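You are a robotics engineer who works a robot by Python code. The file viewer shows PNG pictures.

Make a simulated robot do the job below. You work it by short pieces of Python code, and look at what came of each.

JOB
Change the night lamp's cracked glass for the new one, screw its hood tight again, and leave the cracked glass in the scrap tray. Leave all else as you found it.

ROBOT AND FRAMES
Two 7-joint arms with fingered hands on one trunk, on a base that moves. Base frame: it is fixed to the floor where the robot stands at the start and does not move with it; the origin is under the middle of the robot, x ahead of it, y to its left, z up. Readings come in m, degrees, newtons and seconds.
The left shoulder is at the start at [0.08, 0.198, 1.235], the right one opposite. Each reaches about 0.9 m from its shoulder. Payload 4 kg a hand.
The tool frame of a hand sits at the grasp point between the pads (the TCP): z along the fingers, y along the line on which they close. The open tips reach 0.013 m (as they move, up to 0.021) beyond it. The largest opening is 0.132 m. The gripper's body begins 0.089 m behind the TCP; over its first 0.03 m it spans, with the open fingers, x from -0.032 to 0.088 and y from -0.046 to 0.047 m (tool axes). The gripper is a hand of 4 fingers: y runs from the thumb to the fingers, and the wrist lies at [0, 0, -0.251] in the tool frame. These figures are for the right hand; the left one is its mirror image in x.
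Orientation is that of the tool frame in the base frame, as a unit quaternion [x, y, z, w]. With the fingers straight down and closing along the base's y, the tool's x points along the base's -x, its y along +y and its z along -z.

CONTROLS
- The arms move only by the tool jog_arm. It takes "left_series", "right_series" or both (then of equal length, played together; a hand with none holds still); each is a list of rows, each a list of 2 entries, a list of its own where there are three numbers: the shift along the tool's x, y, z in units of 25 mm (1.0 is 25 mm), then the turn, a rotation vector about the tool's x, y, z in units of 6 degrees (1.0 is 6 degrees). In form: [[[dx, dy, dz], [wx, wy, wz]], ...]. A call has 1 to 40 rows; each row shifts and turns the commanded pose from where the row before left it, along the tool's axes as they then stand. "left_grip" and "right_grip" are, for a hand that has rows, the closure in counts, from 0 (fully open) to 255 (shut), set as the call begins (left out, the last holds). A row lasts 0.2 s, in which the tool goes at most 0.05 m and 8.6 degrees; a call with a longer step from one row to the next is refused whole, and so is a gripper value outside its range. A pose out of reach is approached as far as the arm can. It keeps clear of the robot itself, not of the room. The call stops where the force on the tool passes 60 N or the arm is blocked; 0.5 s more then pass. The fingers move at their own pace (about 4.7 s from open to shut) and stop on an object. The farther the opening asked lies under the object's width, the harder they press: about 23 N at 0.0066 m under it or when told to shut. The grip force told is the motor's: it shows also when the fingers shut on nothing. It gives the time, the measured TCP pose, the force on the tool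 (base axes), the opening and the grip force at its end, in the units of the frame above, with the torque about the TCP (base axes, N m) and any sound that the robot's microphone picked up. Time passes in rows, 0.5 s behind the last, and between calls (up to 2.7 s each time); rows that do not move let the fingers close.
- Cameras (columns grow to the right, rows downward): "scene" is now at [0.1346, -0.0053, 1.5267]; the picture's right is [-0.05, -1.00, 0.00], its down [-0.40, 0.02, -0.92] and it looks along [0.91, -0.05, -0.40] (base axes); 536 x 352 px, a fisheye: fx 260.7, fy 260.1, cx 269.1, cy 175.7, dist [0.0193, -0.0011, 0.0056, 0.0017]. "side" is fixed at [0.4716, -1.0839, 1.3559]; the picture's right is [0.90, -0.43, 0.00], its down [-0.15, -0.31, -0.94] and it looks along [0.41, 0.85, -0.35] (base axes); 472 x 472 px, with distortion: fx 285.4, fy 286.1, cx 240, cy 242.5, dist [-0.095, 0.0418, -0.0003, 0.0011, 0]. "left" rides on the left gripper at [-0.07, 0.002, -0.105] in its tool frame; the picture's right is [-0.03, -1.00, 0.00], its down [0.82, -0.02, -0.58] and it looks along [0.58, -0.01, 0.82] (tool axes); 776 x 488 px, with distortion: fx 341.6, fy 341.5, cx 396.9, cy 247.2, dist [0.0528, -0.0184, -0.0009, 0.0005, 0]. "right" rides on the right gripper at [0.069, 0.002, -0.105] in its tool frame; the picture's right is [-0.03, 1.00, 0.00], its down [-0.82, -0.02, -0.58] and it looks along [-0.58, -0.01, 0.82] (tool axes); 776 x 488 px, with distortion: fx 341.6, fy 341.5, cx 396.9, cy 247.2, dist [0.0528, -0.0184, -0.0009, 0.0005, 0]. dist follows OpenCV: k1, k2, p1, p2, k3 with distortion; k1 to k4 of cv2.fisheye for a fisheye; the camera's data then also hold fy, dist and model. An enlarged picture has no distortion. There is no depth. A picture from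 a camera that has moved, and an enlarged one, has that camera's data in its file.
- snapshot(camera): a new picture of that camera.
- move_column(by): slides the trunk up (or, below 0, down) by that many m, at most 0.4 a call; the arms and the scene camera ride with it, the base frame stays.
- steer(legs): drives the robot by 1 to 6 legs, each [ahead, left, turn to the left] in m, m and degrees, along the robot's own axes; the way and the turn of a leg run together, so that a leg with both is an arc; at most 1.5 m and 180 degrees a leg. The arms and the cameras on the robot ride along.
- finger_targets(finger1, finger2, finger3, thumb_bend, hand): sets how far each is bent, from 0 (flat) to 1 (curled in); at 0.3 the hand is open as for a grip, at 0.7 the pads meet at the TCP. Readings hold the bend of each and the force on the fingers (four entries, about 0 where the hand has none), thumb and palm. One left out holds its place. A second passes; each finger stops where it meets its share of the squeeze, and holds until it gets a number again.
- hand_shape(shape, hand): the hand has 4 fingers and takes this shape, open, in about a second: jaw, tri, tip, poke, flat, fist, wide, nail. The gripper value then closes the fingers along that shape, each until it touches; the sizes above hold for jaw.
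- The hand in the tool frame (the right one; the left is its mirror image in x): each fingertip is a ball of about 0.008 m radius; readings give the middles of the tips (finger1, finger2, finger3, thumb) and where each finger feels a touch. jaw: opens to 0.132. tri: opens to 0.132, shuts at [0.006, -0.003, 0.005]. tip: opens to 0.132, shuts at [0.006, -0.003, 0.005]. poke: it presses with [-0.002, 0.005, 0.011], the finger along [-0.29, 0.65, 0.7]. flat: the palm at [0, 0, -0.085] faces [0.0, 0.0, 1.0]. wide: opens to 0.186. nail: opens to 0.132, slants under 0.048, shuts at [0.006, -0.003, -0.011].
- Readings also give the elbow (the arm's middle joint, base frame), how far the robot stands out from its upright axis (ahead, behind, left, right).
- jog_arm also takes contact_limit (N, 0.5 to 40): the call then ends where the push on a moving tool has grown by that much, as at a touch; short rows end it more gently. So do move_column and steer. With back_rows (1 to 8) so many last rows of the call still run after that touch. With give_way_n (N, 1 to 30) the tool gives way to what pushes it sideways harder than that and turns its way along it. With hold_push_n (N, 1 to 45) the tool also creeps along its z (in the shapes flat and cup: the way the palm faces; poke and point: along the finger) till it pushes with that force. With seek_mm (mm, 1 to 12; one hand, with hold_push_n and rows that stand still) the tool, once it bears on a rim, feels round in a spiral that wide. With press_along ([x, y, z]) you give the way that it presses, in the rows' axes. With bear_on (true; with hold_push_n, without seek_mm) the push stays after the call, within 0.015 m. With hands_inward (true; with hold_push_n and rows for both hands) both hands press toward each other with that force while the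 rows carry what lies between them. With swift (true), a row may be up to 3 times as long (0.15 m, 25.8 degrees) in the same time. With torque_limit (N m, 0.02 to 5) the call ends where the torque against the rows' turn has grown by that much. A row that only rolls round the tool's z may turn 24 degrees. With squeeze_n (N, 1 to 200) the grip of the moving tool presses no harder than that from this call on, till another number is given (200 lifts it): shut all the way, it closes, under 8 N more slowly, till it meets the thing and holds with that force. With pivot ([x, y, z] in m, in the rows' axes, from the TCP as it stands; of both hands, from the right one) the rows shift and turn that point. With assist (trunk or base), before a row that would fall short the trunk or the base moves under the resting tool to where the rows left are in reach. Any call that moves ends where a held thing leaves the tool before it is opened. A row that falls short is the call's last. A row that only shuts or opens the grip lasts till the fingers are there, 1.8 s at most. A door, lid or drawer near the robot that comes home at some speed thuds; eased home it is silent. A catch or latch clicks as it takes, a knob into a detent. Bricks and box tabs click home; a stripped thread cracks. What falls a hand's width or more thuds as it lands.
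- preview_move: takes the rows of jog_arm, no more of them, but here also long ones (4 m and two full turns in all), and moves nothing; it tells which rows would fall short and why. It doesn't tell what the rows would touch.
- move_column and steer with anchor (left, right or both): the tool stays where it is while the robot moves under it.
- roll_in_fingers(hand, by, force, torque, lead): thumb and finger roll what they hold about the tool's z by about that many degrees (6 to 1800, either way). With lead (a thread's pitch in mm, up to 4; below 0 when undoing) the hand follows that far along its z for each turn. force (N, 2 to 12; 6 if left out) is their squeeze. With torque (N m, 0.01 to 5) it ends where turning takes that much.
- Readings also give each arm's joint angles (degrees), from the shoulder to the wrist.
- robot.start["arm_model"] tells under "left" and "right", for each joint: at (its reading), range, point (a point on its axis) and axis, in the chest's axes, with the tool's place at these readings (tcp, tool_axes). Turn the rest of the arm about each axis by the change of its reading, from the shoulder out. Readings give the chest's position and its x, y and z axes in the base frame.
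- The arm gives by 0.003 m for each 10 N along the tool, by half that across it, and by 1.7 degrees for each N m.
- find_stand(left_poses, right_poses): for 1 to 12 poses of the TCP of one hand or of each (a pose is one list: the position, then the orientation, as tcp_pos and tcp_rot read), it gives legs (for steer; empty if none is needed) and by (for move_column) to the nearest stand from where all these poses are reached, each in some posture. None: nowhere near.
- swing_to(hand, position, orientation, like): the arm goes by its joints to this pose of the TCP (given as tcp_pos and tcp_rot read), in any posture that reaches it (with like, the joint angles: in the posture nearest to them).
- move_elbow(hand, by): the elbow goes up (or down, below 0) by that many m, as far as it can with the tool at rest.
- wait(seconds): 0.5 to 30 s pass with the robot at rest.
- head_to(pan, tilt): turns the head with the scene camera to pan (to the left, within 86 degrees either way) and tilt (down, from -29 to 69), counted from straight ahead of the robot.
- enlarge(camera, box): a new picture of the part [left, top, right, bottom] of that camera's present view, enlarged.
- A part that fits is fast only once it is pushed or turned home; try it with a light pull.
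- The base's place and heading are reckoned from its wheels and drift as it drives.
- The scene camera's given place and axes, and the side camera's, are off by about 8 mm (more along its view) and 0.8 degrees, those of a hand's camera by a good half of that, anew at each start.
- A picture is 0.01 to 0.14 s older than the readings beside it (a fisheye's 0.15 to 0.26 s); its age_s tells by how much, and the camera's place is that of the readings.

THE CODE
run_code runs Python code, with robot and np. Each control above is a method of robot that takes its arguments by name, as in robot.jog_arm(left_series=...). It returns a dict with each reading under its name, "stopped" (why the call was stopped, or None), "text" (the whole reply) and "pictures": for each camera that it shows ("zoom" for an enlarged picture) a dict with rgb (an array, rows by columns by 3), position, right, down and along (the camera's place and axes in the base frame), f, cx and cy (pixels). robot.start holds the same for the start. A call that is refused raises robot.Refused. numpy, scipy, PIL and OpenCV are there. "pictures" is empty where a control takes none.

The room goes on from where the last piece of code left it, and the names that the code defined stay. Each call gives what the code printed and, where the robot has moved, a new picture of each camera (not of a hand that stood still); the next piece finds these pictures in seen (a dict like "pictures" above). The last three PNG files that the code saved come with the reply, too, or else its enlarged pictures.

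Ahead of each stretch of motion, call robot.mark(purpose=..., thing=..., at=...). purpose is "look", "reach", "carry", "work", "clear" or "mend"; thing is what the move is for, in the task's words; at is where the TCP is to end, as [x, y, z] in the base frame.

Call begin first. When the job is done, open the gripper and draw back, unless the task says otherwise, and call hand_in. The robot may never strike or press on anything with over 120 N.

Request:
begin()

```text
The code runs in /workdir/runs/start0.
t: 0.0
left_tcp_pos: [0.4194, 0.1843, 0.8776]
left_tcp_rot: [0.0, 1.0, 0.0, -0.002]
left_contact_force: [-0.2, -0.3, 0.1]
left_moment: [0.0, -0.01, -0.04]
left_width: 0.1317
left_finger_force: 0.2
left_shape: jaw
left_bend: [0.3, 0.3, 0.3, 0.3]
left_finger forces: [0.0, 0.0, 0.0, 0.0, 0.0, 0.0]
left_fingertips: [[-0.018, 0.0743, 0.0042], [0.0176, 0.0743, 0.0045], [0.0174, -0.0747, 0.0046], [-0.019, -0.0742, 0.0048]]
left_joint angles: [-2.2, -36.8, 87.3, 66.9, 108.4, 161.1, -159.4]
left_elbow: [0.1328, 0.1962, 1.021]
right_tcp_pos: [0.3354, -0.196, 0.8962]
right_tcp_rot: [0.0, 1.0, 0.0, -0.001]
right_contact_force: [0.5, -0.2, 0.0]
right_moment: [-0.01, -0.01, 0.01]
right_width: 0.132
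right_finger_force: 0.0
right_shape: jaw
right_bend: [0.3, 0.3, 0.3, 0.3]
right_finger forces: [0.1, 0.0, 0.0, 0.0, 0.1, 0.1]
right_fingertips: [[0.0176, 0.0745, 0.0048], [-0.018, 0.0743, 0.0055], [-0.0175, -0.0736, 0.0042], [0.0176, -0.0736, 0.0051]]
right_joint angles: [-0.3, -63.5, 95.0, 86.6, 105.8, 163.9, 16.2]
right_elbow: [0.0452, -0.1991, 1.0353]
trunk travel left (down, up): [-0.644, 0.196]
robot x, y, heading: [0.001, -0.0021, 0.0]
stands out: [0.515, 0.275, 0.275, 0.279]
chest position: [0.0024, -0.0, 1.2346]
chest axes: [[1.0, 0.0, -0.001], [0.0, 1.0, 0.0], [0.001, 0.0, 1.0]]
head pan, tilt: [-2.9, 23.7]
at 0 s; pictures: scene, right, left, side
```

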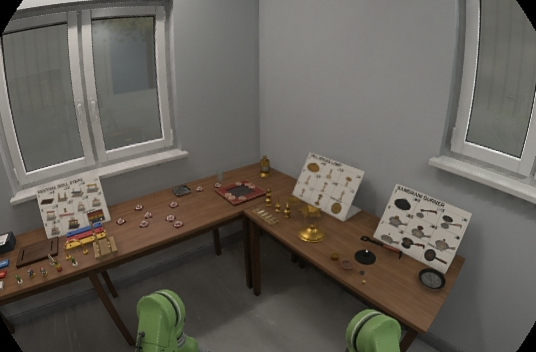

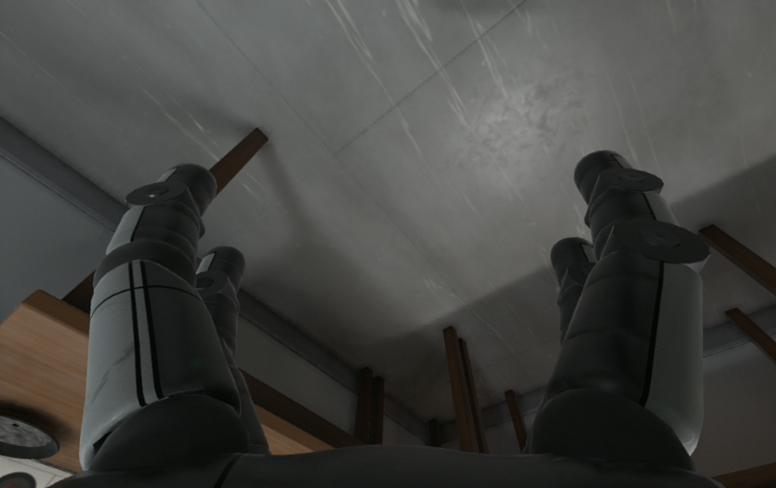

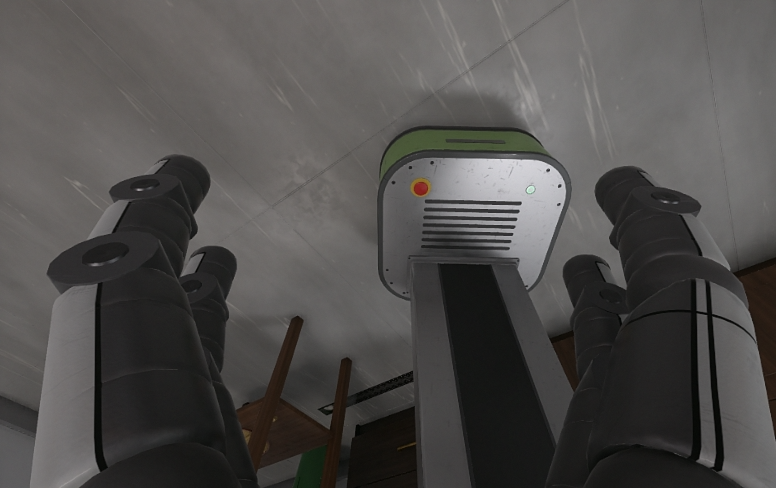

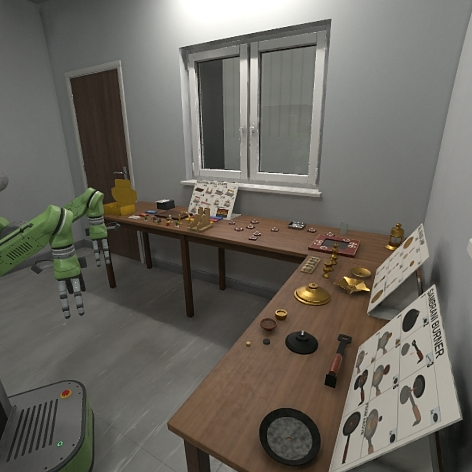

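```python
from PIL import Image
def save(p,name): Image.fromarray(p['rgb']).save(name)
a=robot.enlarge(camera='scene',box=[165,140,295,220]); save(a['pictures']['zoom'],'a.png')
b=robot.enlarge(camera='side',box=[280,195,420,275]); save(b['pictures']['zoom'],'b.png')
print(a['text']); print({k:v for k,v in b['pictures']['zoom'].items() if k!='rgb'})
print(robot.start.keys()); print(robot.start['arm_model'])
```

```text
3.92 times; it has an f, cx and cy of its own
{'position': array([ 0.4716, -1.0839,  1.3559]), 'right': array([ 0.9011, -0.4335,  0.    ]), 'down': array([-0.1504, -0.3127, -0.9379]), 'along': array([ 0.4066,  0.8451, -0.347 ]), 'f': 923.2, 'cx': -129.6, 'cy': 260.8, 'age_s': 0.019}
dict_keys(['stopped', 'text', 't', 'left_tcp_pos', 'left_tcp_rot', 'left_contact_force', 'left_moment', 'left_width', 'left_finger_force', 'left_shape', 'left_bend', 'left_finger forces', 'left_fingertips', 'left_joint angles', 'left_elbow', 'right_tcp_pos', 'right_tcp_rot', 'right_contact_force', 'right_moment', 'right_width', 'right_finger_force', 'right_shape', 'right_bend', 'right_finger forces', 'right_fingertips', 'right_joint angles', 'right_elbow', 'trunk travel left (down, up)', 'robot x, y, heading', 'stands out', 'chest position', 'chest axes', 'head pan, tilt', 'pictures', 'arm_model'])
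{'left': {'at': [-2.19, -36.77, 87.27, 66.86, 108.38, 161.14, -159.43], 'range': [[-107.0, 107.0], [-66.0, 124.0], [-26.0, 95.0], [2.0, 147.0], [-164.0, 164.0], [-164.0, 164.0], [-172.0, 172.0]], 'point': [[0.0787, 0.1976, 0.1003], [0.0788, 0.1976, 0.0002], [-0.0215, 0.2014, -0.1344], [0.1309, 0.1956, -0.2133], [0.2341, 0.1916, -0.2003], [0.4182, 0.1846, -0.1048], [0.4182, 0.1846, -0.1748]], 'axis': [[-0.001, 0.0, 1.0], [-0.0382, -0.9993, 0.0], [-0.0382, -0.9993, 0.0], [-0.0382, -0.9993, 0.0], [-0.8871, 0.0339, -0.4603], [-0.8113, 0.3042, 0.4993], [-0.001, 0.0001, 1.0]], 'slides': [False, False, False, False, False, False, False], 'tcp': [0.4184, 0.1846, -0.3562], 'tool_axes': [[-1.0, -0.0002, -0.001], [-0.0002, 1.0, -0.0001], [0.001, -0.0001, -1.0]]}, 'right': {'at': [-0.31, -63.51, 94.98, 86.6, 105.84, 163.87, 16.15], 'range': [[-107.0, 107.0], [-66.0, 124.0], [-26.0, 95.0], [2.0, 147.0], [-164.0, 164.0], [-164.0, 164.0], [-172.0, 172.0]], 'point': [[0.0787, -0.1975, 0.1003], [0.0788, -0.1975, 0.0002], [-0.0714, -0.1983, -0.0748], [0.0471, -0.1977, -0.1992], [0.1502, -0.1971, -0.1849], [0.3332, -0.1961, -0.0871], [0.3333, -0.1961, -0.1571]], 'axis': [[0.001, 0.0, -1.0], [0.0053, -1.0, 0.0], [0.0053, -1.0, 0.0], [0.0053, -1.0, 0.0], [0.882, 0.0047, 0.4713], [0.8325, 0.2408, -0.499], [0.0013, 0.0003, -1.0]], 'slides': [False, False, False, False, False, False, False], 'tcp': [0.3335, -0.1961, -0.3385], 'tool_axes': [[-1.0, 0.0002, -0.0013], [0.0002, 1.0, 0.0003], [0.0013, 0.0003, -1.0]]}}
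at 0 s; pictures: a.png, b.png
```

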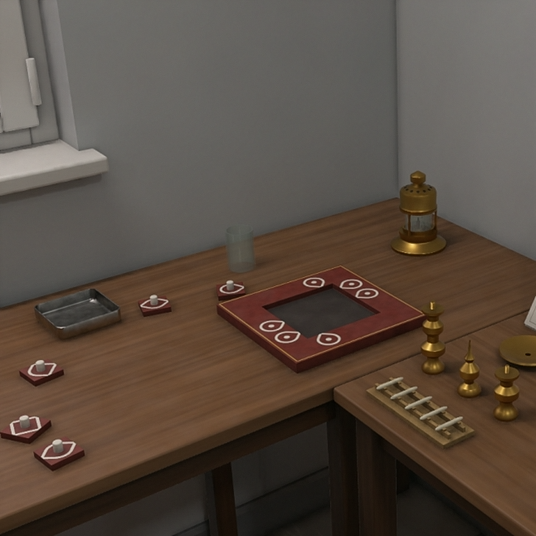

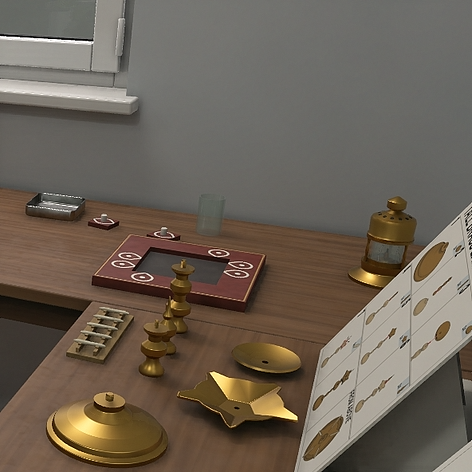

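```python
def zoom(cam,box,name=None):
    p=robot.enlarge(camera=cam,box=box)['pictures']['zoom']
    if name: save(p,name)
    return p
A=zoom('scene',[245,147,285,187],'a.png')
B=zoom('side',[375,215,415,255],'b.png')
C=zoom('scene',[165,160,235,210],'c.png')
for p in (A,B,C): print({k:v for k,v in p.items() if k!='rgb'},p['rgb'].shape)
```

```text
{'position': array([ 0.1346, -0.0053,  1.5267]), 'right': array([-0.0509, -0.9987,  0.    ]), 'down': array([-0.4021,  0.0205, -0.9154]), 'along': array([ 0.9142, -0.0466, -0.4026]), 'f': 1999.5, 'cx': 299.5, 'cy': 335.5, 'age_s': 0.21} (536, 536, 3)
{'position': array([ 0.4716, -1.0839,  1.3559]), 'right': array([ 0.9011, -0.4335,  0.    ]), 'down': array([-0.1504, -0.3127, -0.9379]), 'along': array([ 0.4066,  0.8451, -0.347 ]), 'f': 3141.8, 'cx': -1513.1, 'cy': 320.6, 'age_s': 0.019} (472, 472, 3)
{'position': array([ 0.1346, -0.0053,  1.5267]), 'right': array([-0.0509, -0.9987,  0.    ]), 'down': array([-0.4021,  0.0205, -0.9154]), 'along': array([ 0.9142, -0.0466, -0.4026]), 'f': 1839.0, 'cx': 777.8, 'cy': 197.9, 'age_s': 0.21} (536, 536, 3)
at 0 s; pictures: a.png, b.png, c.png
```

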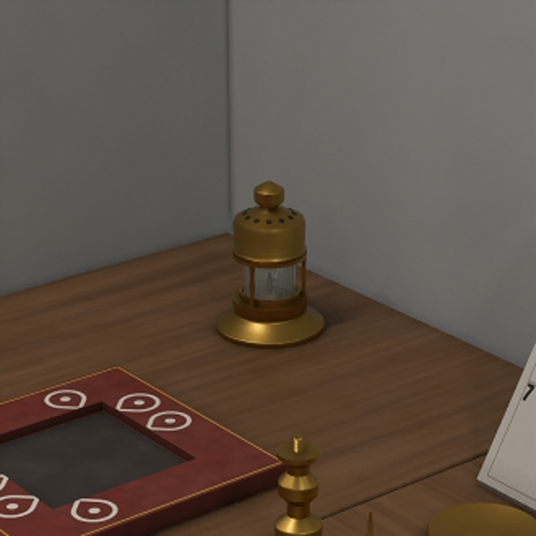

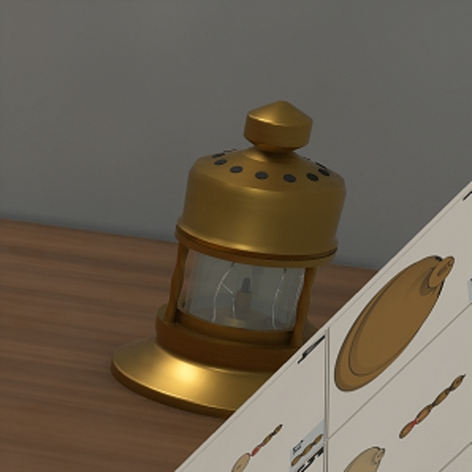

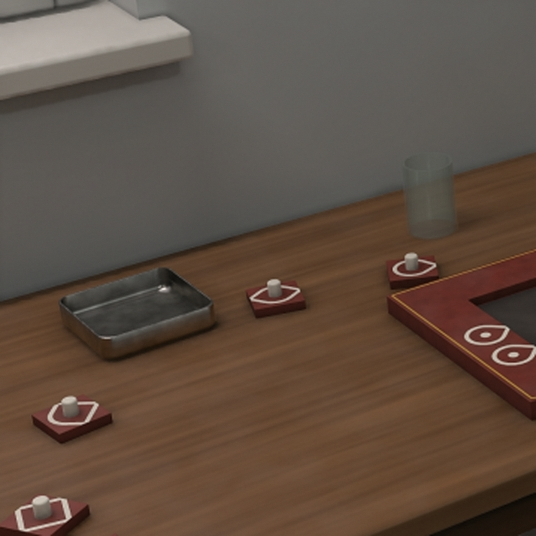

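```python
import cv2
from scipy.spatial.transform import Rotation as Rot
np.set_printoptions(precision=4,suppress=True,linewidth=160)
def ray(p,u,v):
    fx=p['f'];fy=p.get('fy',fx)
    K=np.array([[fx,0,p['cx']],[0,fy,p['cy']],[0,0,1.]])
    pt=np.array([[[u,v]]],float)
    if p.get('dist') is not None:
        d=np.array(p['dist'],float)
        if 'fish' in str(p.get('model','')): x,y=cv2.fisheye.undistortPoints(pt,K,d)[0,0]
        else: x,y=cv2.undistortPoints(pt,K,d)[0,0]
    else: x,y=(u-p['cx'])/fx,(v-p['cy'])/fy
    d=x*np.array(p['right'])+y*np.array(p['down'])+np.array(p['along'])
    return np.array(p['position']),d/np.linalg.norm(d)
def proj(p,X):
    X=np.atleast_2d(np.array(X,float))-p['position']
    c=np.stack([X@p['right'],X@p['down'],X@p['along']],1)
    fx=p['f'];fy=p.get('fy',fx)
    K=np.array([[fx,0,p['cx']],[0,fy,p['cy']],[0,0,1.]])
    if p.get('dist') is not None:
        d=np.array(p['dist'],float)
        if 'fish' in str(p.get('model','')): return cv2.fisheye.projectPoints(c[None],np.zeros(3),np.zeros(3),K,d)[0][0]
        return cv2.projectPoints(c,np.zeros(3),np.zeros(3),K,d)[0][:,0]
    return np.stack([c[:,0]/c[:,2]*fx+p['cx'],c[:,1]/c[:,2]*fy+p['cy']],1)
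def tri(*obs):
    M=np.zeros((3,3));b=np.zeros(3);R=[]
    for p,u,v in obs:
        o,d=ray(p,u,v);P=np.eye(3)-np.outer(d,d);M+=P;b+=P@o;R.append((o,P))
    X=np.linalg.solve(M,b)
    return X,[round(float(np.linalg.norm(P@(X-o))),4) for o,P in R]
def onz(p,u,v,z):
    o,d=ray(p,u,v);return o+d*(z-o[2])/d[2]
S0=robot.start['pictures']['scene'];D0=robot.start['pictures']['side']
print({k:v for k,v in S0.items() if k!='rgb'})
za=a['pictures']['zoom'];zb=b['pictures']['zoom']
print('knob tip',tri((A,269,181),(B,283,101)))
print('glass top',tri((za,239,231),(zb,212,197)))
print('glass bottom',tri((za,241,266),(zb,209,230)))
print('tray',tri((za,78,309),(zb,56,201)))
print('frame L',tri((za,217,307),(zb,131,235)))
print('frame front',tri((za,297,364),(zb,93,276)))
print('frame R',tri((za,428,315),(zb,246,303)))
print('frame back',tri((za,341,266),(zb,266,255)))
print('inner corner',tri((za,334,388),(zb,92,302)))
print('table corner',tri((S0,426,332),(D0,167,424)))
print('post',tri((za,433,303),(zb,184,261)))
Image.fromarray(S0['rgb']).resize((1608,1056),Image.LANCZOS).save('a.png')
Image.fromarray(D0['rgb']).resize((1416,1416),Image.LANCZOS).save('b.png')
```

```text
{'position': array([ 0.1346, -0.0053,  1.5267]), 'right': array([-0.0509, -0.9987,  0.    ]), 'down': array([-0.4021,  0.0205, -0.9154]), 'along': array([ 0.9142, -0.0466, -0.4026]), 'f': 260.7, 'cx': 269.1, 'cy': 175.7, 'fy': 260.1, 'dist': array([ 0.0193, -0.0011,  0.0056,  0.0017]), 'model': 'fisheye', 'age_s': 0.21}
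knob tip (array([ 1.9929, -0.0706,  0.8858]), [0.0104, 0.0104])
glass top (array([1.8997, 0.2647, 0.8072]), [0.0109, 0.0109])
glass bottom (array([1.9063, 0.2675, 0.7333]), [0.0113, 0.0113])
tray (array([1.6898, 0.5098, 0.7595]), [0.0116, 0.0116])
frame L (array([1.7099, 0.2835, 0.7465]), [0.011, 0.011])
frame front (array([1.496 , 0.1327, 0.7501]), [0.0072, 0.0072])
frame R (array([ 1.6512, -0.0737,  0.7478]), [0.0071, 0.0071])
frame back (array([1.8609, 0.0774, 0.7481]), [0.0098, 0.0098])
inner corner (array([1.4517, 0.0758, 0.731 ]), [0.0054, 0.0054])
table corner (array([ 0.5239, -0.588 ,  0.7264]), [0.0091, 0.0091])
post (array([ 1.4992, -0.0744,  0.847 ]), [0.0074, 0.0074])
at 0 s; pictures: a.png, b.png
```

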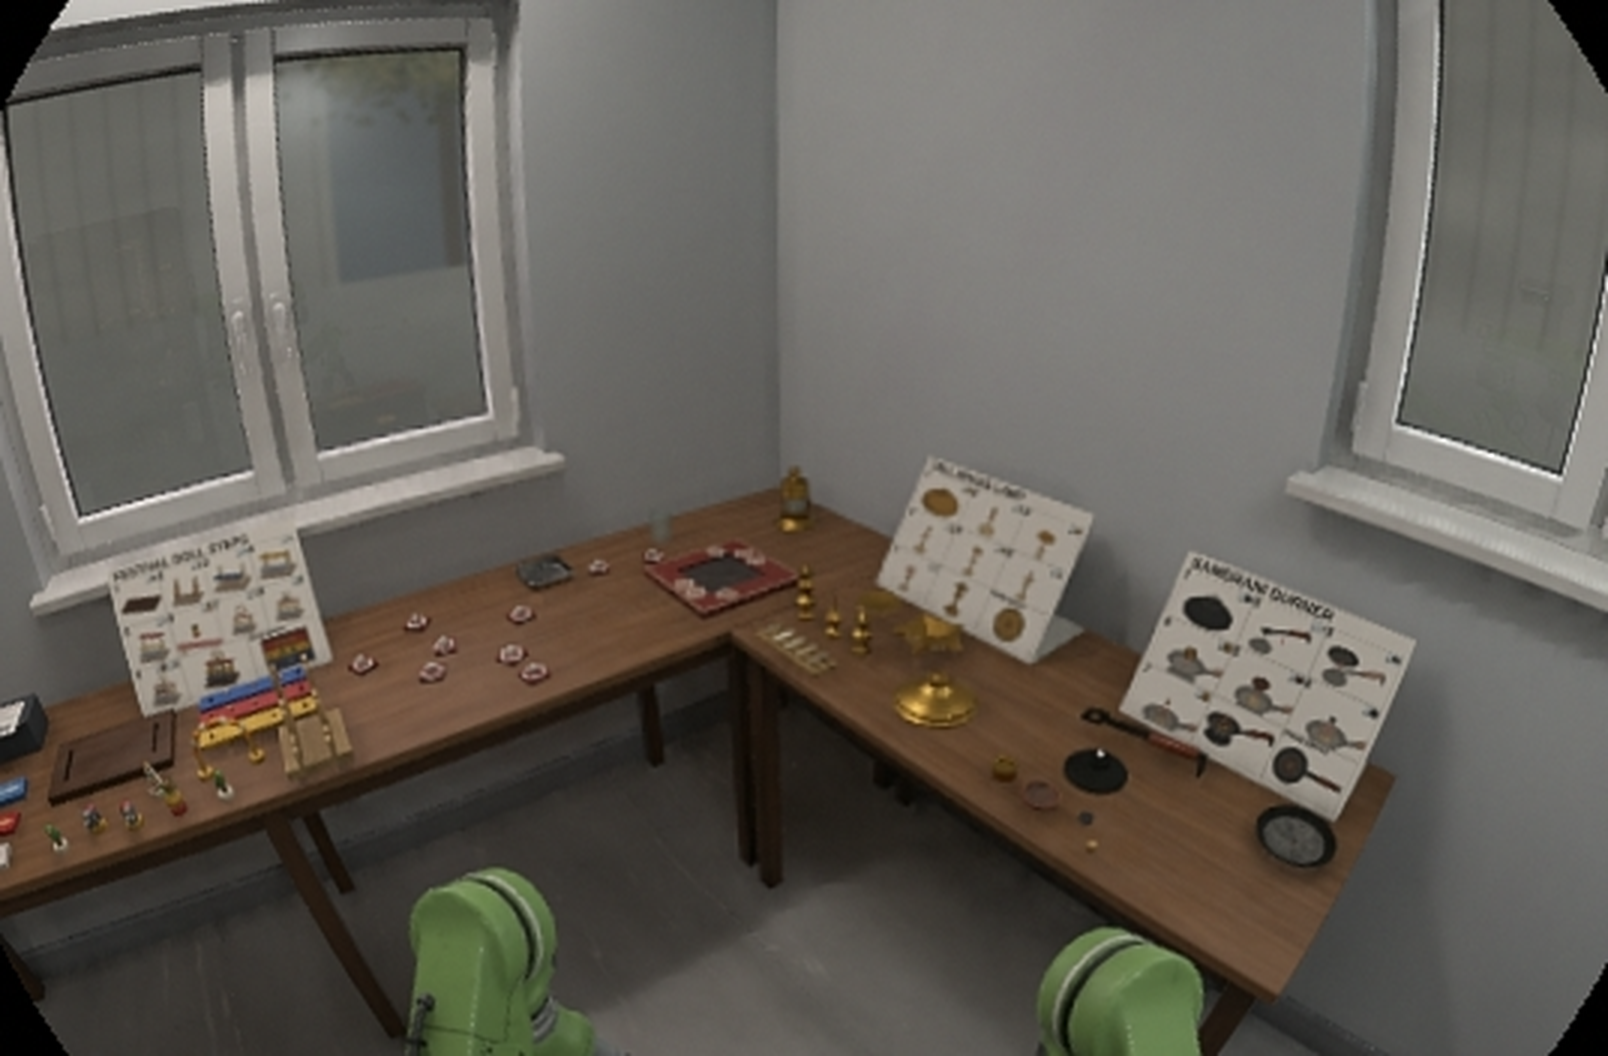

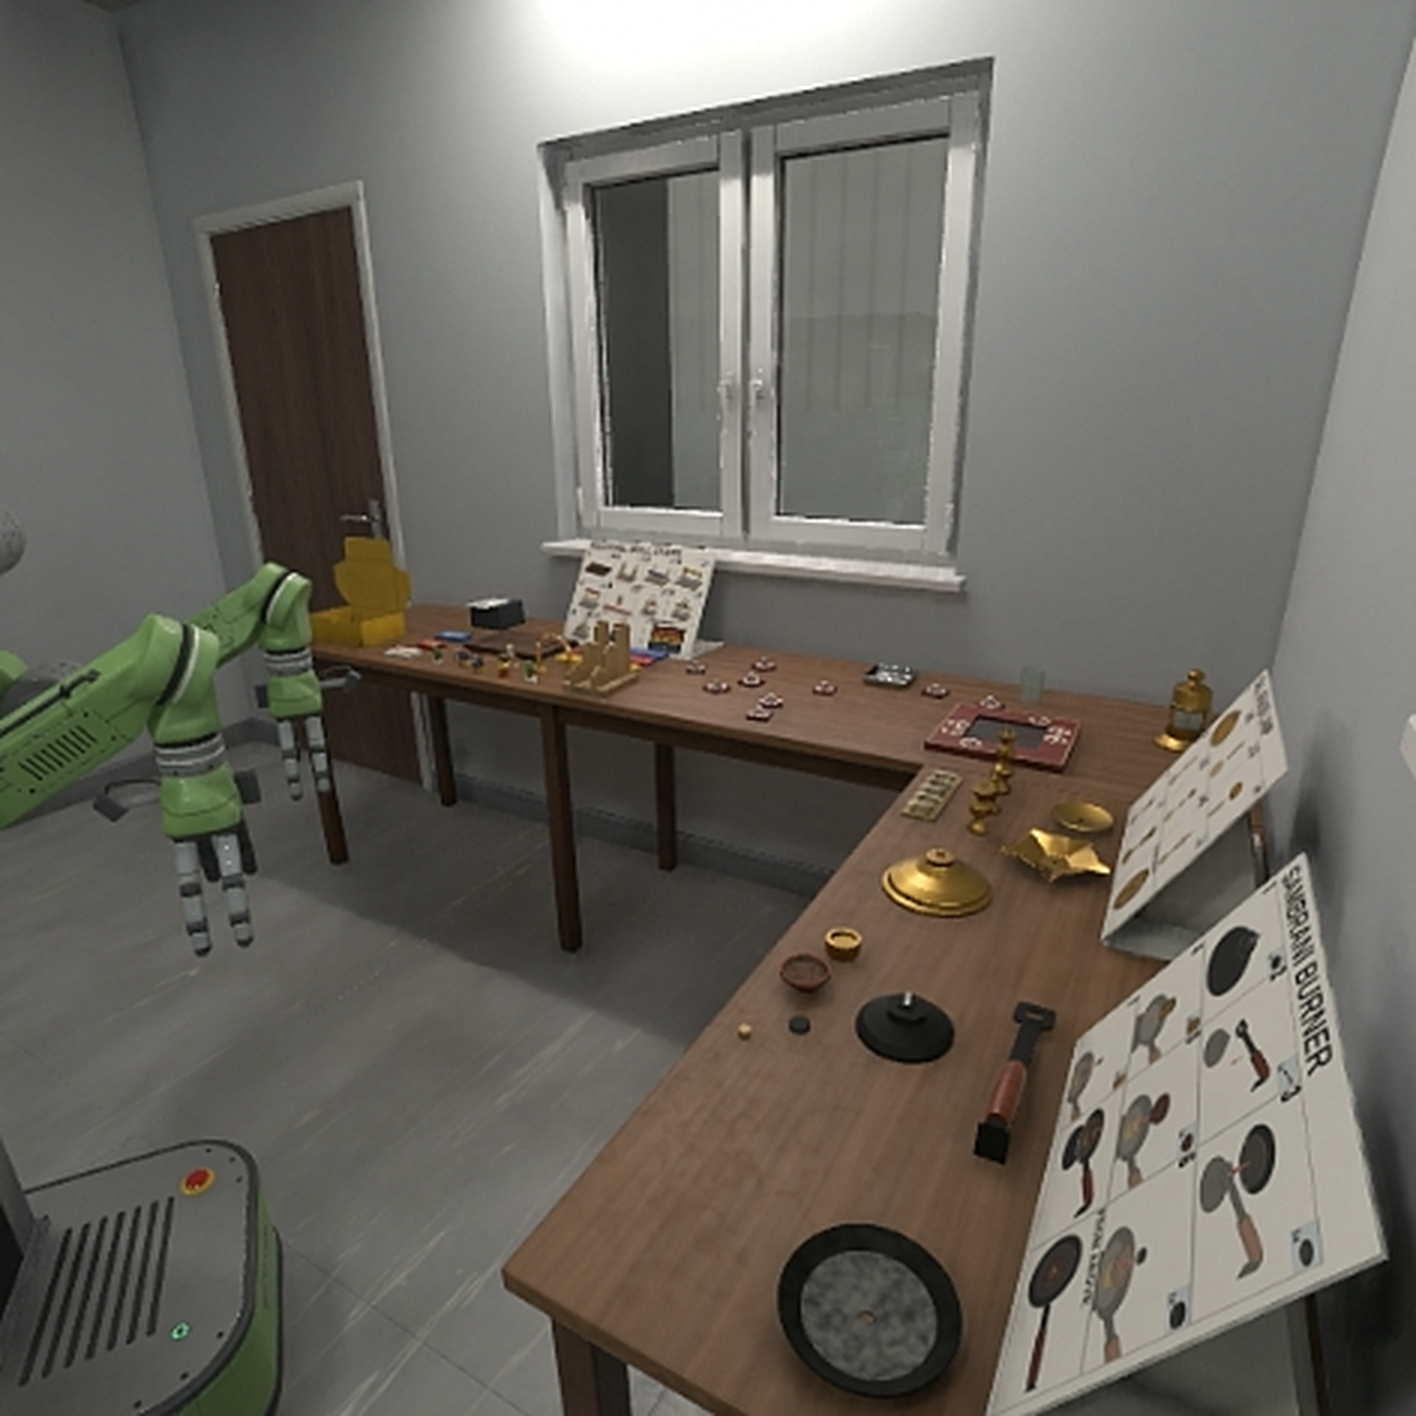

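```python
z1=zoom('side',[100,170,190,240],'a.png')
z2=zoom('side',[285,205,355,250],'b.png')
z3=zoom('scene',[205,195,320,310],'c.png')
```

```text
at 0 s; pictures: a.png, b.png, c.png
```

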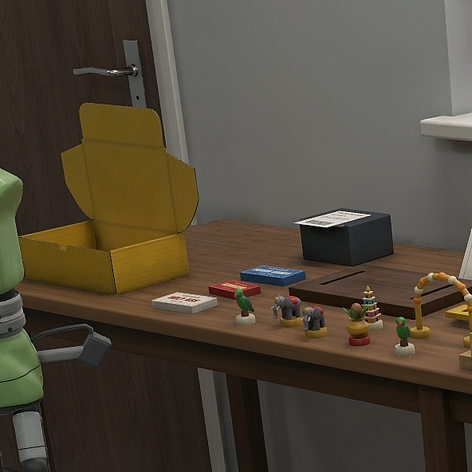

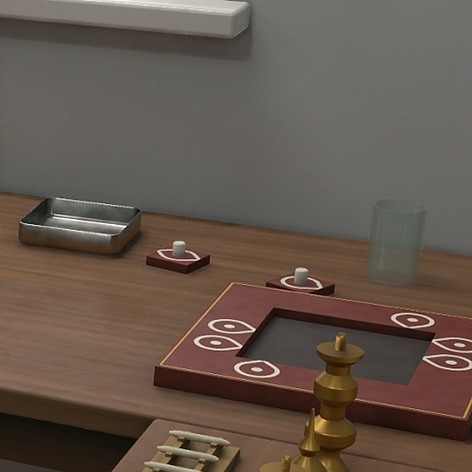

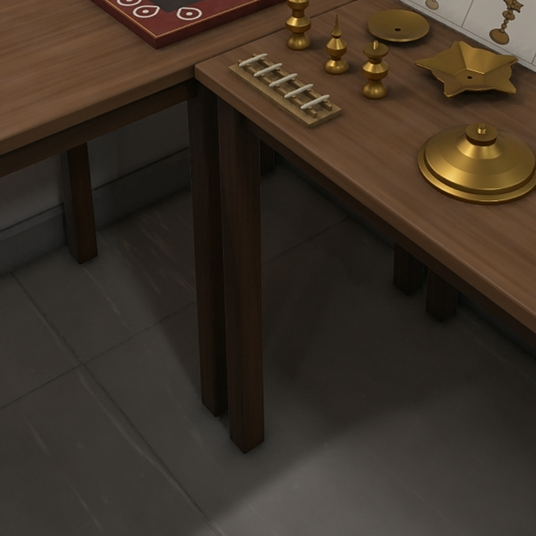

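```python
ZT=0.73
# edges
for nm,p,pts in [('side long',D0,[(340/3,657/3),(600/3,702/3),(920/3,764/3)]),('side right',D0,[(920/3,768/3),(503/3,1272/3)]),('scene long',S0,[(0,894/3),(400/3,765/3),(730/3,628/3)]),('scene right',S0,[(732/3,630/3),(1275/3,995/3)])]:
    P=np.array([onz(p,u,v,ZT) for u,v in pts]); d=P[-1]-P[0]
    print(nm,P[:,:2].tolist(),np.degrees(np.arctan2(d[1],d[0])))
th=np.radians(35.6); U=np.array([np.cos(th),np.sin(th),0]); V=np.array([-np.sin(th),np.cos(th),0]); Z=np.array([0,0,1.])
def uv(X): X=np.array(X); return np.array([X@U,X@V,X[2]])
def xy(u,v,z=0): return u*U+v*V+z*Z
print('legs',uv(onz(z3,246,453,0)),uv(onz(z3,230,440,0)),uv(onz(z3,264,441,0)),uv(onz(z3,215,416,0)),uv(onz(z3,202,404,0)))
print('leg left',uv(onz(D0,570/3,952/3,0)))
def ortho(ps,z,u0,u1,v0,v1,res=0.0015,grid=0.1):
    us=np.arange(u1,u0,-res);vs=np.arange(v1,v0,-res)
    UU,VV=np.meshgrid(us,vs,indexing='ij')
    X=UU[...,None]*U+VV[...,None]*V+z*Z
    im=np.zeros(UU.shape+(3,),np.uint8)
    for p in ps:
        m=proj(p,X.reshape(-1,3)).reshape(UU.shape+(2,)).astype(np.float32)
        w=cv2.remap(p['rgb'],m[...,0],m[...,1],cv2.INTER_CUBIC)
        ok=(m[...,0]>1)&(m[...,1]>1)&(m[...,0]<p['rgb'].shape[1]-2)&(m[...,1]<p['rgb'].shape[0]-2)
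        im[ok]=w[ok]
    im=np.clip(im*1.4,0,255).astype(np.uint8)
    for u in np.arange(np.ceil(u0/grid)*grid,u1,grid):
        r=int((u1-u)/res);cv2.line(im,(0,r),(im.shape[1],r),(0,160,160),1);cv2.putText(im,'%.2f'%u,(2,r-2),0,0.4,(255,255,0))
    for v in np.arange(np.ceil(v0/grid)*grid,v1,grid):
        c=int((v1-v)/res);cv2.line(im,(c,0),(c,im.shape[0]),(0,160,160),1);cv2.putText(im,'%.2f'%v,(c+2,12),0,0.4,(255,255,0))
    return im
zs=zoom('scene',[100,130,380,300])
Image.fromarray(ortho([S0,zs,za],ZT,0.6,1.95,-1.5,0.2)).save('a.png')
zd=zoom('side',[220,190,440,320])
Image.fromarray(ortho([D0,zd,zb],ZT,0.6,1.95,-1.5,0.2)).save('b.png')
```

```text
side long [[0.4977363437432089, 1.40449963731247], [1.029634742394538, 0.7115626912684345], [1.4605326846430025, 0.09647603946870342]] -53.644347033418725
side right [[1.4483200710771849, 0.08087932291723354], [0.5165535578161423, -0.5957530314946262]] -144.01351088014883
scene long [[0.6094059182999745, 1.2085406764030469], [1.0277491797333291, 0.6036090029434478], [1.4577029338830365, 0.07958082532806703]] -53.078910646273194
scene right [[1.4499334362362963, 0.07537236051806447], [0.5343376978113524, -0.5816044172063931]] -144.33903873952556
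legs [ 1.154  -0.8045  0.    ] [ 1.1915 -0.7984  0.    ] [ 1.1542 -0.842  -0.    ] [ 1.2477 -0.8063  0.    ] [ 1.2828 -0.8029  0.    ]
leg left [1.2506 0.1246 0.    ]
at 0 s; pictures: a.png, b.png
```

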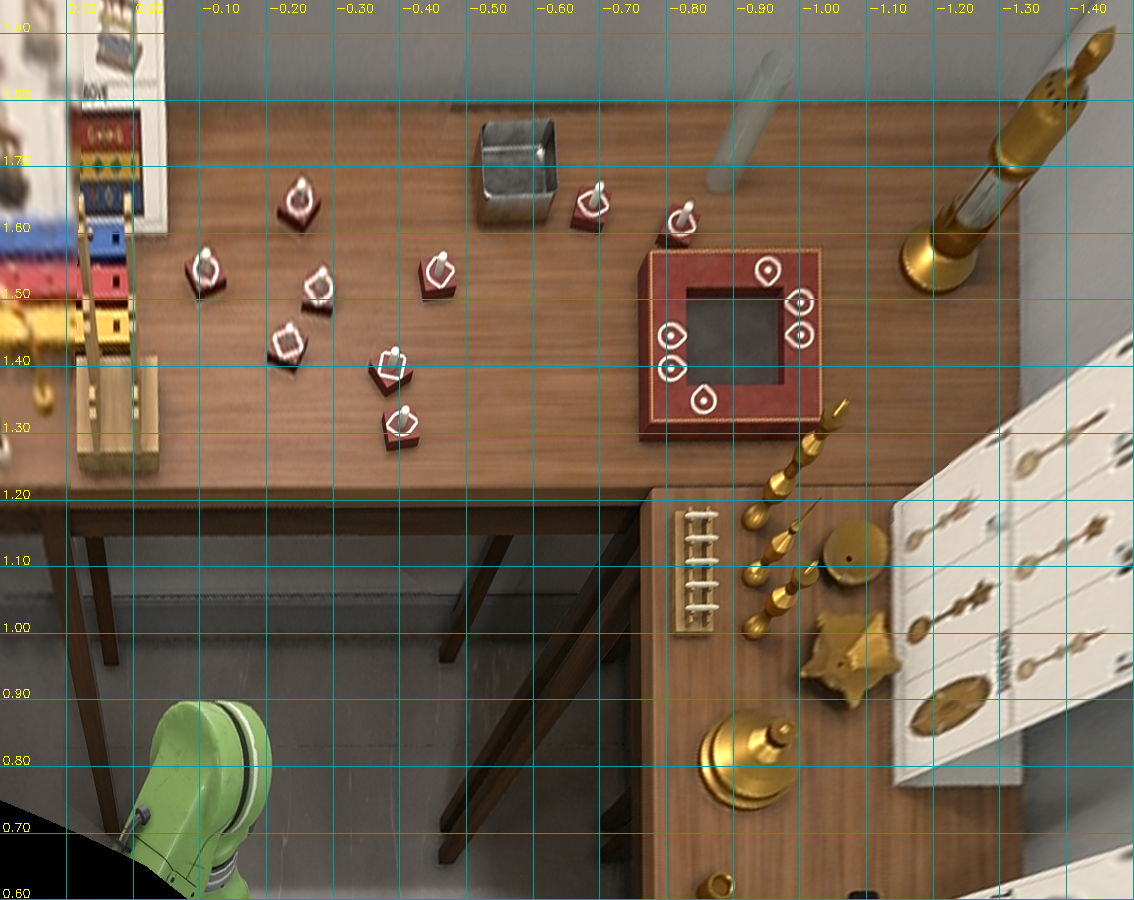

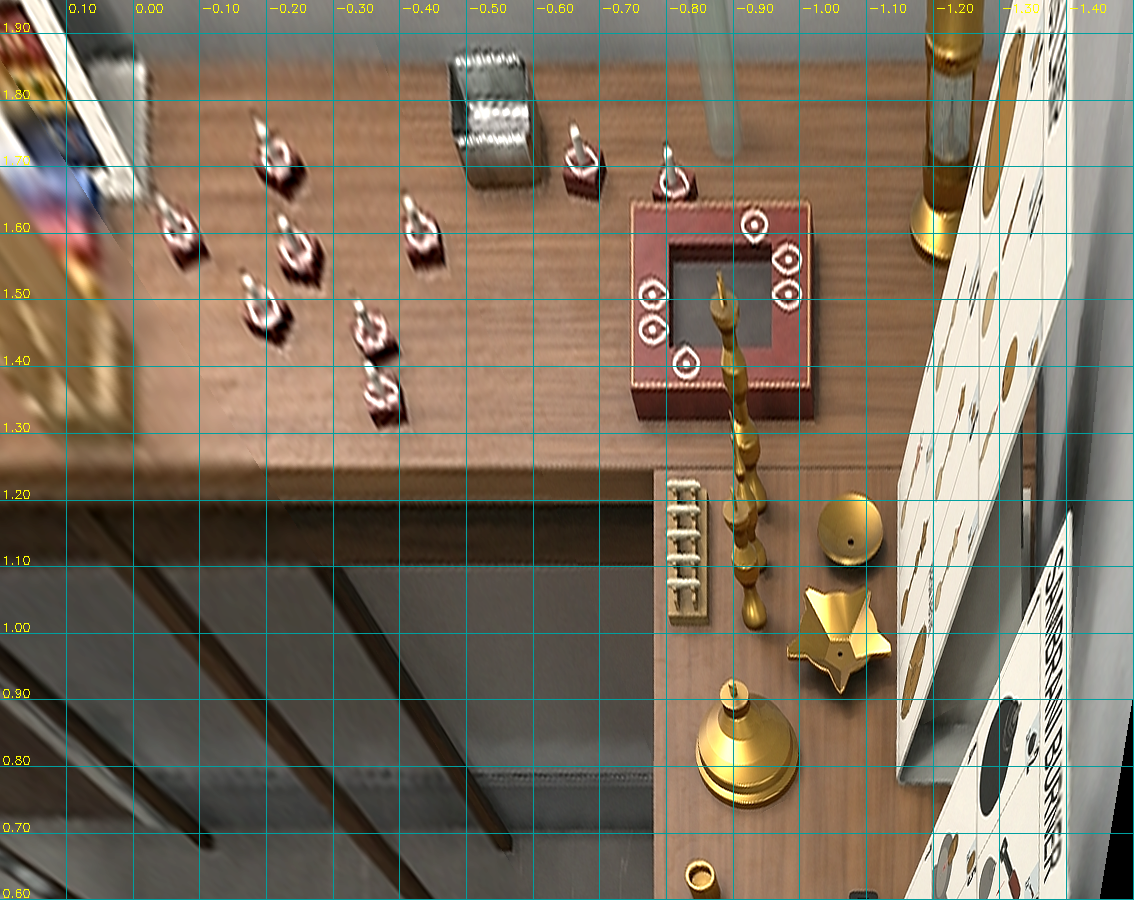

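```python
L0=robot.start['pictures']['left']
print('estop',tri((D0,198/3-.33,1180/3-.33),(L0,421,187)))
print('led',tri((D0,180/3-.33,1331/3-.33),(L0,531,189)))
print('col',tri((D0,48/3,1217/3),(L0,409,257)))
zl=zoom('left',[300,100,690,488],'a.png')
zz=zoom('side',[0,150,150,472],'b.png')
```

```text
estop (array([0.1475, 0.1216, 0.2582]), [0.0002, 0.0002])
led (array([ 0.1466, -0.1324,  0.2556]), [0.0004, 0.0004])
col (array([-0.0525,  0.1394,  0.2581]), [0.002, 0.002])
at 0 s; pictures: a.png, b.png
```

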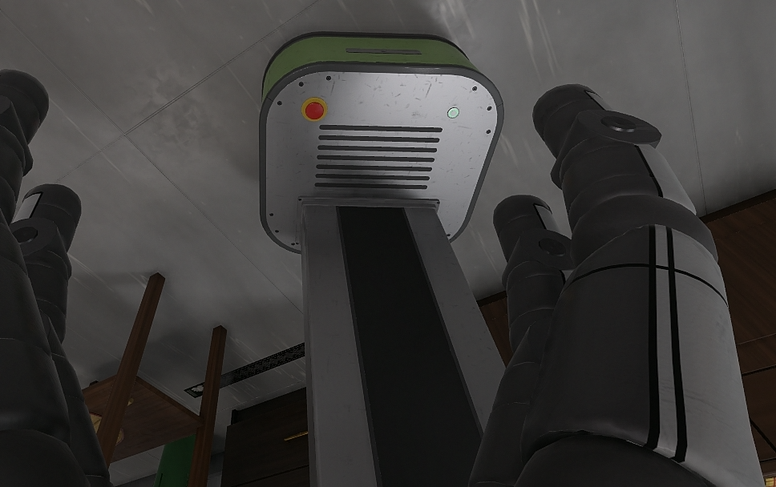

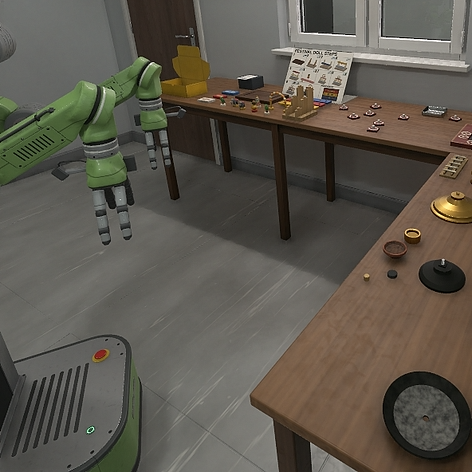

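```python
for pt in [(259,150),(261,110),(275,80),(310,63),(380,61),(450,67),(490,82),(503,110),(490,165),(470,220),(262,220),(290,250)]:
    print(pt,onz(zl,*pt,0.257))
for pt in [(265,75),(290,40),(380,32),(460,45)]: print('low',pt,onz(zl,*pt,0.06))
AM=robot.start['arm_model']
def fk(hand,q,full=False):
    m=AM[hand];R=np.eye(3);t=np.zeros(3);pts=[]
    for i in range(7):
        p=np.array(m['point'][i]);ax=np.array(m['axis'][i]);ax=ax/np.linalg.norm(ax)
        pts.append(R@p+t)
        Ri=Rot.from_rotvec(ax*np.radians(q[i]-m['at'][i])).as_matrix()
        t=t+R@(p-Ri@p);R=R@Ri
    P=R@np.array(m['tcp'])+t;T=R@np.array(m['tool_axes']).T
    return (P,T,np.array(pts)) if full else (P,T)
print(fk('right',AM['right']['at'],True))
# lamp profile from the side zoom
Lc=np.array([1.9929,-0.0706,0])
def prof(p,l,r,c):
    n=c-p['position'];n[2]=0;n/=np.linalg.norm(n);o=[]
    for q in (l,r):
        a_,d=ray(p,*q);o.append(a_+d*((c-a_)@n)/(d@n))
    return round(np.linalg.norm((o[0]-o[1])[:2]),4),round(o[0][2],4),round(o[1][2],4)
for nm,l,r in [('knob',(246,125),(311,132)),('hood top',(189,172),(346,190)),('hood low',(177,226),(337,246)),('ring',(157,320),(305,338)),('tip',(283,101),(283,101))]: print(nm,prof(B,l,r,Lc))
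for nm,l,r in [('knob',(254,193),(284,193)),('hood top',(233,222),(305,222)),('hood low',(232,252),(307,252)),('ring',(233,299),(307,299)),('foot',(216,324),(326,324)),('tip',(269,181),(269,181))]: print(nm,prof(A,l,r,Lc))
```

```text
(259, 150) [0.0583 0.2227 0.257 ]
(261, 110) [0.1425 0.2185 0.257 ]
(275, 80) [0.2001 0.194  0.257 ]
(310, 63) [0.2318 0.135  0.257 ]
(380, 61) [0.2384 0.0167 0.257 ]
(450, 67) [ 0.2311 -0.1043  0.257 ]
(490, 82) [ 0.2062 -0.1806  0.257 ]
(503, 110) [ 0.154  -0.2201  0.257 ]
(490, 165) [ 0.0359 -0.232   0.257 ]
(470, 220) [-0.1048 -0.231   0.257 ]
(262, 220) [-0.1166  0.2174  0.257 ]
(290, 250) [-0.2036  0.154   0.257 ]
low (265, 75) [0.1322 0.2182 0.06  ]
low (290, 40) [0.2098 0.166  0.06  ]
low (380, 32) [ 0.2311 -0.0199  0.06  ]
low (460, 45) [ 0.2088 -0.1926  0.06  ]
(array([ 0.3335, -0.1961, -0.3385]), array([[-1.    ,  0.0002,  0.0013],
       [ 0.0002,  1.    ,  0.0003],
       [-0.0013,  0.0003, -1.    ]]), array([[ 0.0787, -0.1975,  0.1003],
       [ 0.0788, -0.1975,  0.0002],
       [-0.0714, -0.1983, -0.0748],
       [ 0.0471, -0.1977, -0.1992],
       [ 0.1502, -0.1971, -0.1849],
       [ 0.3332, -0.1961, -0.0871],
       [ 0.3333, -0.1961, -0.1571]]))
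knob (np.float64(0.0298), np.float64(0.881), np.float64(0.8818))
hood top (np.float64(0.0725), np.float64(0.8517), np.float64(0.8536))
hood low (np.float64(0.0745), np.float64(0.8214), np.float64(0.8231))
ring (np.float64(0.0697), np.float64(0.7678), np.float64(0.7707))
tip (np.float64(0.0), np.float64(0.8962), np.float64(0.8962))
knob (np.float64(0.0295), np.float64(0.8624), np.float64(0.8622))
hood top (np.float64(0.0713), np.float64(0.8321), np.float64(0.8317))
hood low (np.float64(0.0748), np.float64(0.8002), np.float64(0.7998))
ring (np.float64(0.0746), np.float64(0.7494), np.float64(0.7489))
foot (np.float64(0.1114), np.float64(0.7221), np.float64(0.7213))
tip (np.float64(0.0), np.float64(0.8748), np.float64(0.8748))
at 0 s; pictures: none, as the robot has not moved
```

```python
zh=zoom('side',[10,190,140,325])
im=cv2.resize(zh['rgb'],None,fx=2,fy=2,interpolation=cv2.INTER_CUBIC)
P=np.array(robot.start['right_tcp_pos'])
for dx in np.arange(-0.15,0.151,0.05):
    q=proj(zh,[P+[dx,0,0],P+[dx,0,0.35]])*2;cv2.line(im,tuple(q[0].astype(int)),tuple(q[1].astype(int)),(255,255,0),1)
for dz in np.arange(0,0.351,0.05):
    q=proj(zh,[P+[-.15,0,dz],P+[.15,0,dz]])*2;cv2.line(im,tuple(q[0].astype(int)),tuple(q[1].astype(int)),(255,255,0),1)
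Image.fromarray(im).save('a.png')
Image.fromarray(B['rgb'][80:430,90:370]).resize((840,1050),Image.LANCZOS).save('b.png')
Image.fromarray(A['rgb'][170:360,200:340]).resize((700,950),Image.LANCZOS).save('c.png')
```

```text
at 0 s; pictures: a.png, b.png, c.png
```

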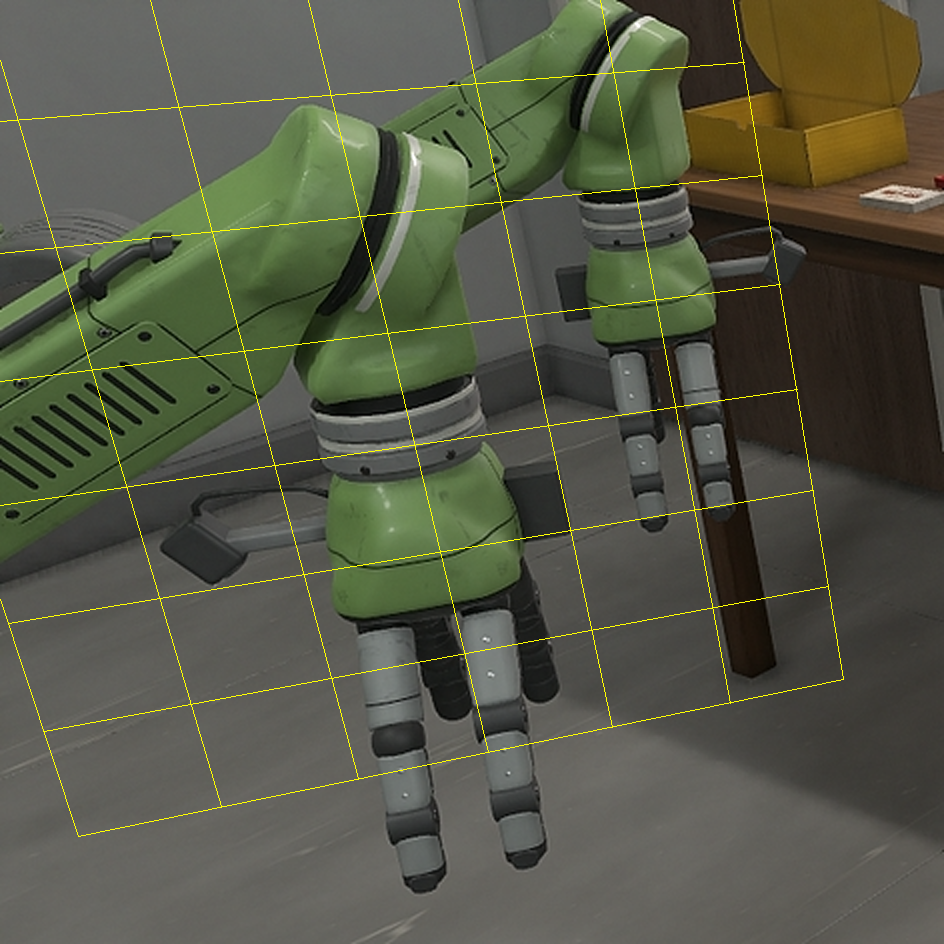

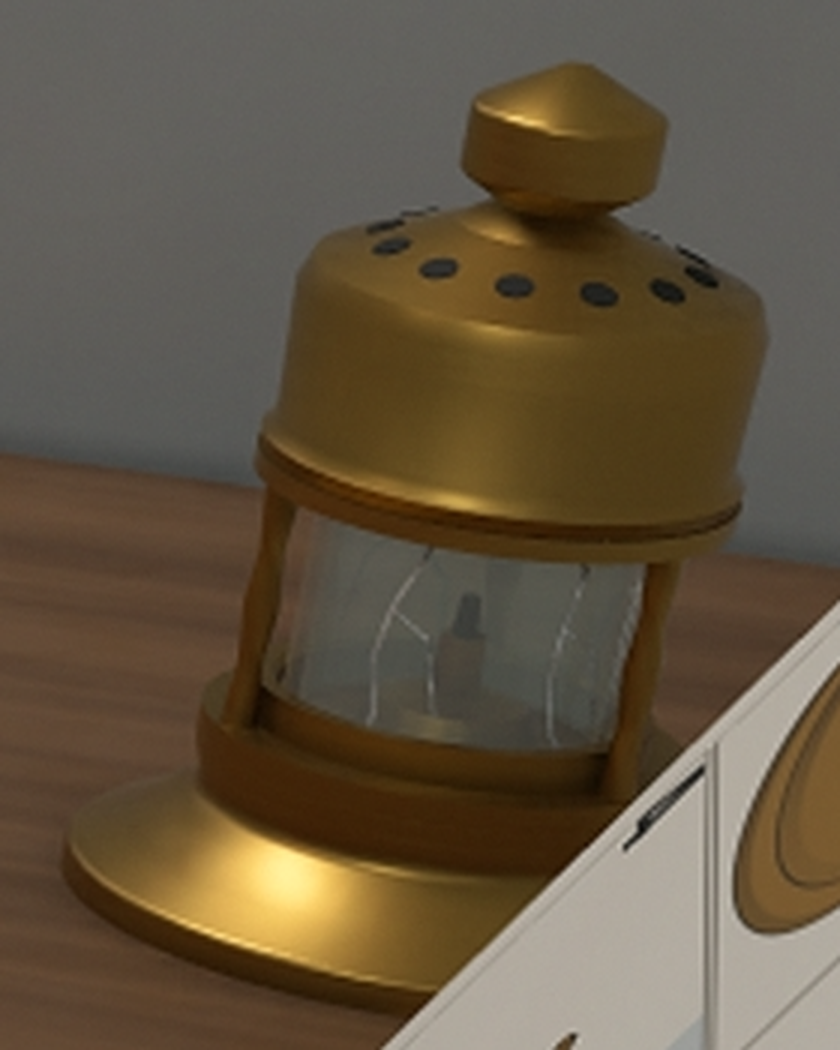

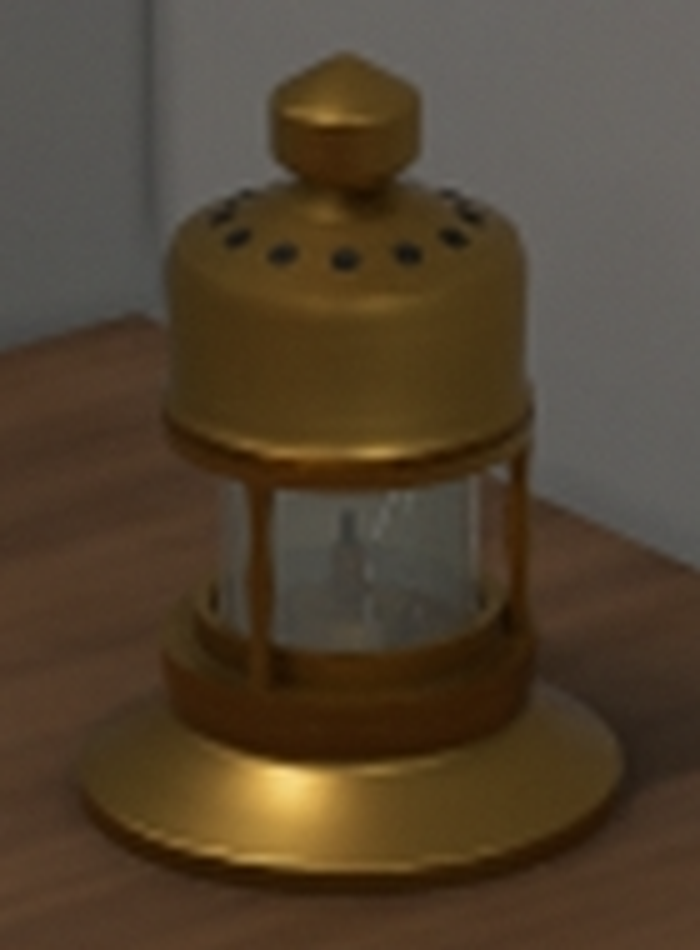

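```python
last=robot.start
def show(r,keys=None):
    global last
    last=r
    print('stopped:',r['stopped'])
    for k in (keys or []): print(' ',k,r.get(k))
def leg_to(u,v,hd=None):
    x,y,h=last['robot x, y, heading'];h_=np.radians(h)
    d=xy(u,v)[:2]-[x,y];d=np.array([[np.cos(h_),np.sin(h_)],[-np.sin(h_),np.cos(h_)]])@d
    t=0 if hd is None else np.radians(hd-h)
    if abs(t)>1e-4:
        s,c=np.sin(t)/t,(1-np.cos(t))/t;d=np.linalg.solve([[s,-c],[c,s]],d)
    return [float(d[0]),float(d[1]),float(np.degrees(t))]
robot.mark(purpose='reach',thing='night lamp',at=xy(1.2,-0.676,0.896).tolist())
show(robot.steer(legs=[leg_to(0.45,-0.27,35.8)]),['robot x, y, heading'])
if not last['stopped']:
    show(robot.steer(legs=[leg_to(0.87,-0.48)]),['robot x, y, heading'])
show(robot.head_to(pan=-30,tilt=42));print(last['text'])
```

```text
stopped: None
  robot x, y, heading [0.5056, 0.035, 35.2]
stopped: None
  robot x, y, heading [0.9806, 0.1143, 35.1]
stopped: None
t: 8.4
left_tcp_pos: [1.22, 0.5106, 0.8774]
left_tcp_rot: [-0.302, 0.953, -0.001, 0.0]
left_contact_force: [0.7, 0.1, -0.5]
left_moment: [-0.02, 0.02, 0.0]
left_width: 0.1317
left_finger_force: 0.0
left_shape: jaw
left_bend: [0.3, 0.3, 0.3, 0.3]
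left_finger forces: [0.0, 0.1, 0.0, 0.0, 0.0, 0.0]
left_fingertips: [[-0.018, 0.0743, 0.0042], [0.0176, 0.0743, 0.0045], [0.0174, -0.0747, 0.0046], [-0.019, -0.0742, 0.0048]]
left_joint angles: [-2.2, -36.8, 87.4, 66.7, 108.3, 161.2, -159.5]
left_elbow: [0.9786, 0.3537, 1.0222]
right_tcp_pos: [1.3705, 0.1501, 0.8954]
right_tcp_rot: [-0.302, 0.953, 0.0, -0.002]
right_contact_force: [0.3, 0.3, -0.4]
right_moment: [0.01, 0.01, 0.0]
right_width: 0.132
right_finger_force: 0.1
right_shape: jaw
right_bend: [0.3, 0.3, 0.3, 0.3]
right_finger forces: [0.0, 0.1, 0.0, 0.1, 0.0, 0.0]
right_fingertips: [[0.0176, 0.0745, 0.0048], [-0.018, 0.0743, 0.0055], [-0.0175, -0.0736, 0.0042], [0.0176, -0.0736, 0.0051]]
right_joint angles: [-0.3, -63.5, 94.9, 86.6, 105.9, 163.9, 16.2]
right_elbow: [1.1361, -0.0138, 1.0377]
trunk travel left (down, up): [-0.644, 0.196]
robot x, y, heading: [0.9806, 0.1143, 35.1]
stands out: [0.515, 0.275, 0.275, 0.279]
chest position: [0.9839, 0.1167, 1.2351]
chest axes: [[0.8174, 0.5761, -0.001], [-0.5761, 0.8174, 0.0], [0.0008, 0.0006, 1.0]]
head pan, tilt: [-30.0, 42.0]
at 8 s; pictures: scene, right, left, side
```

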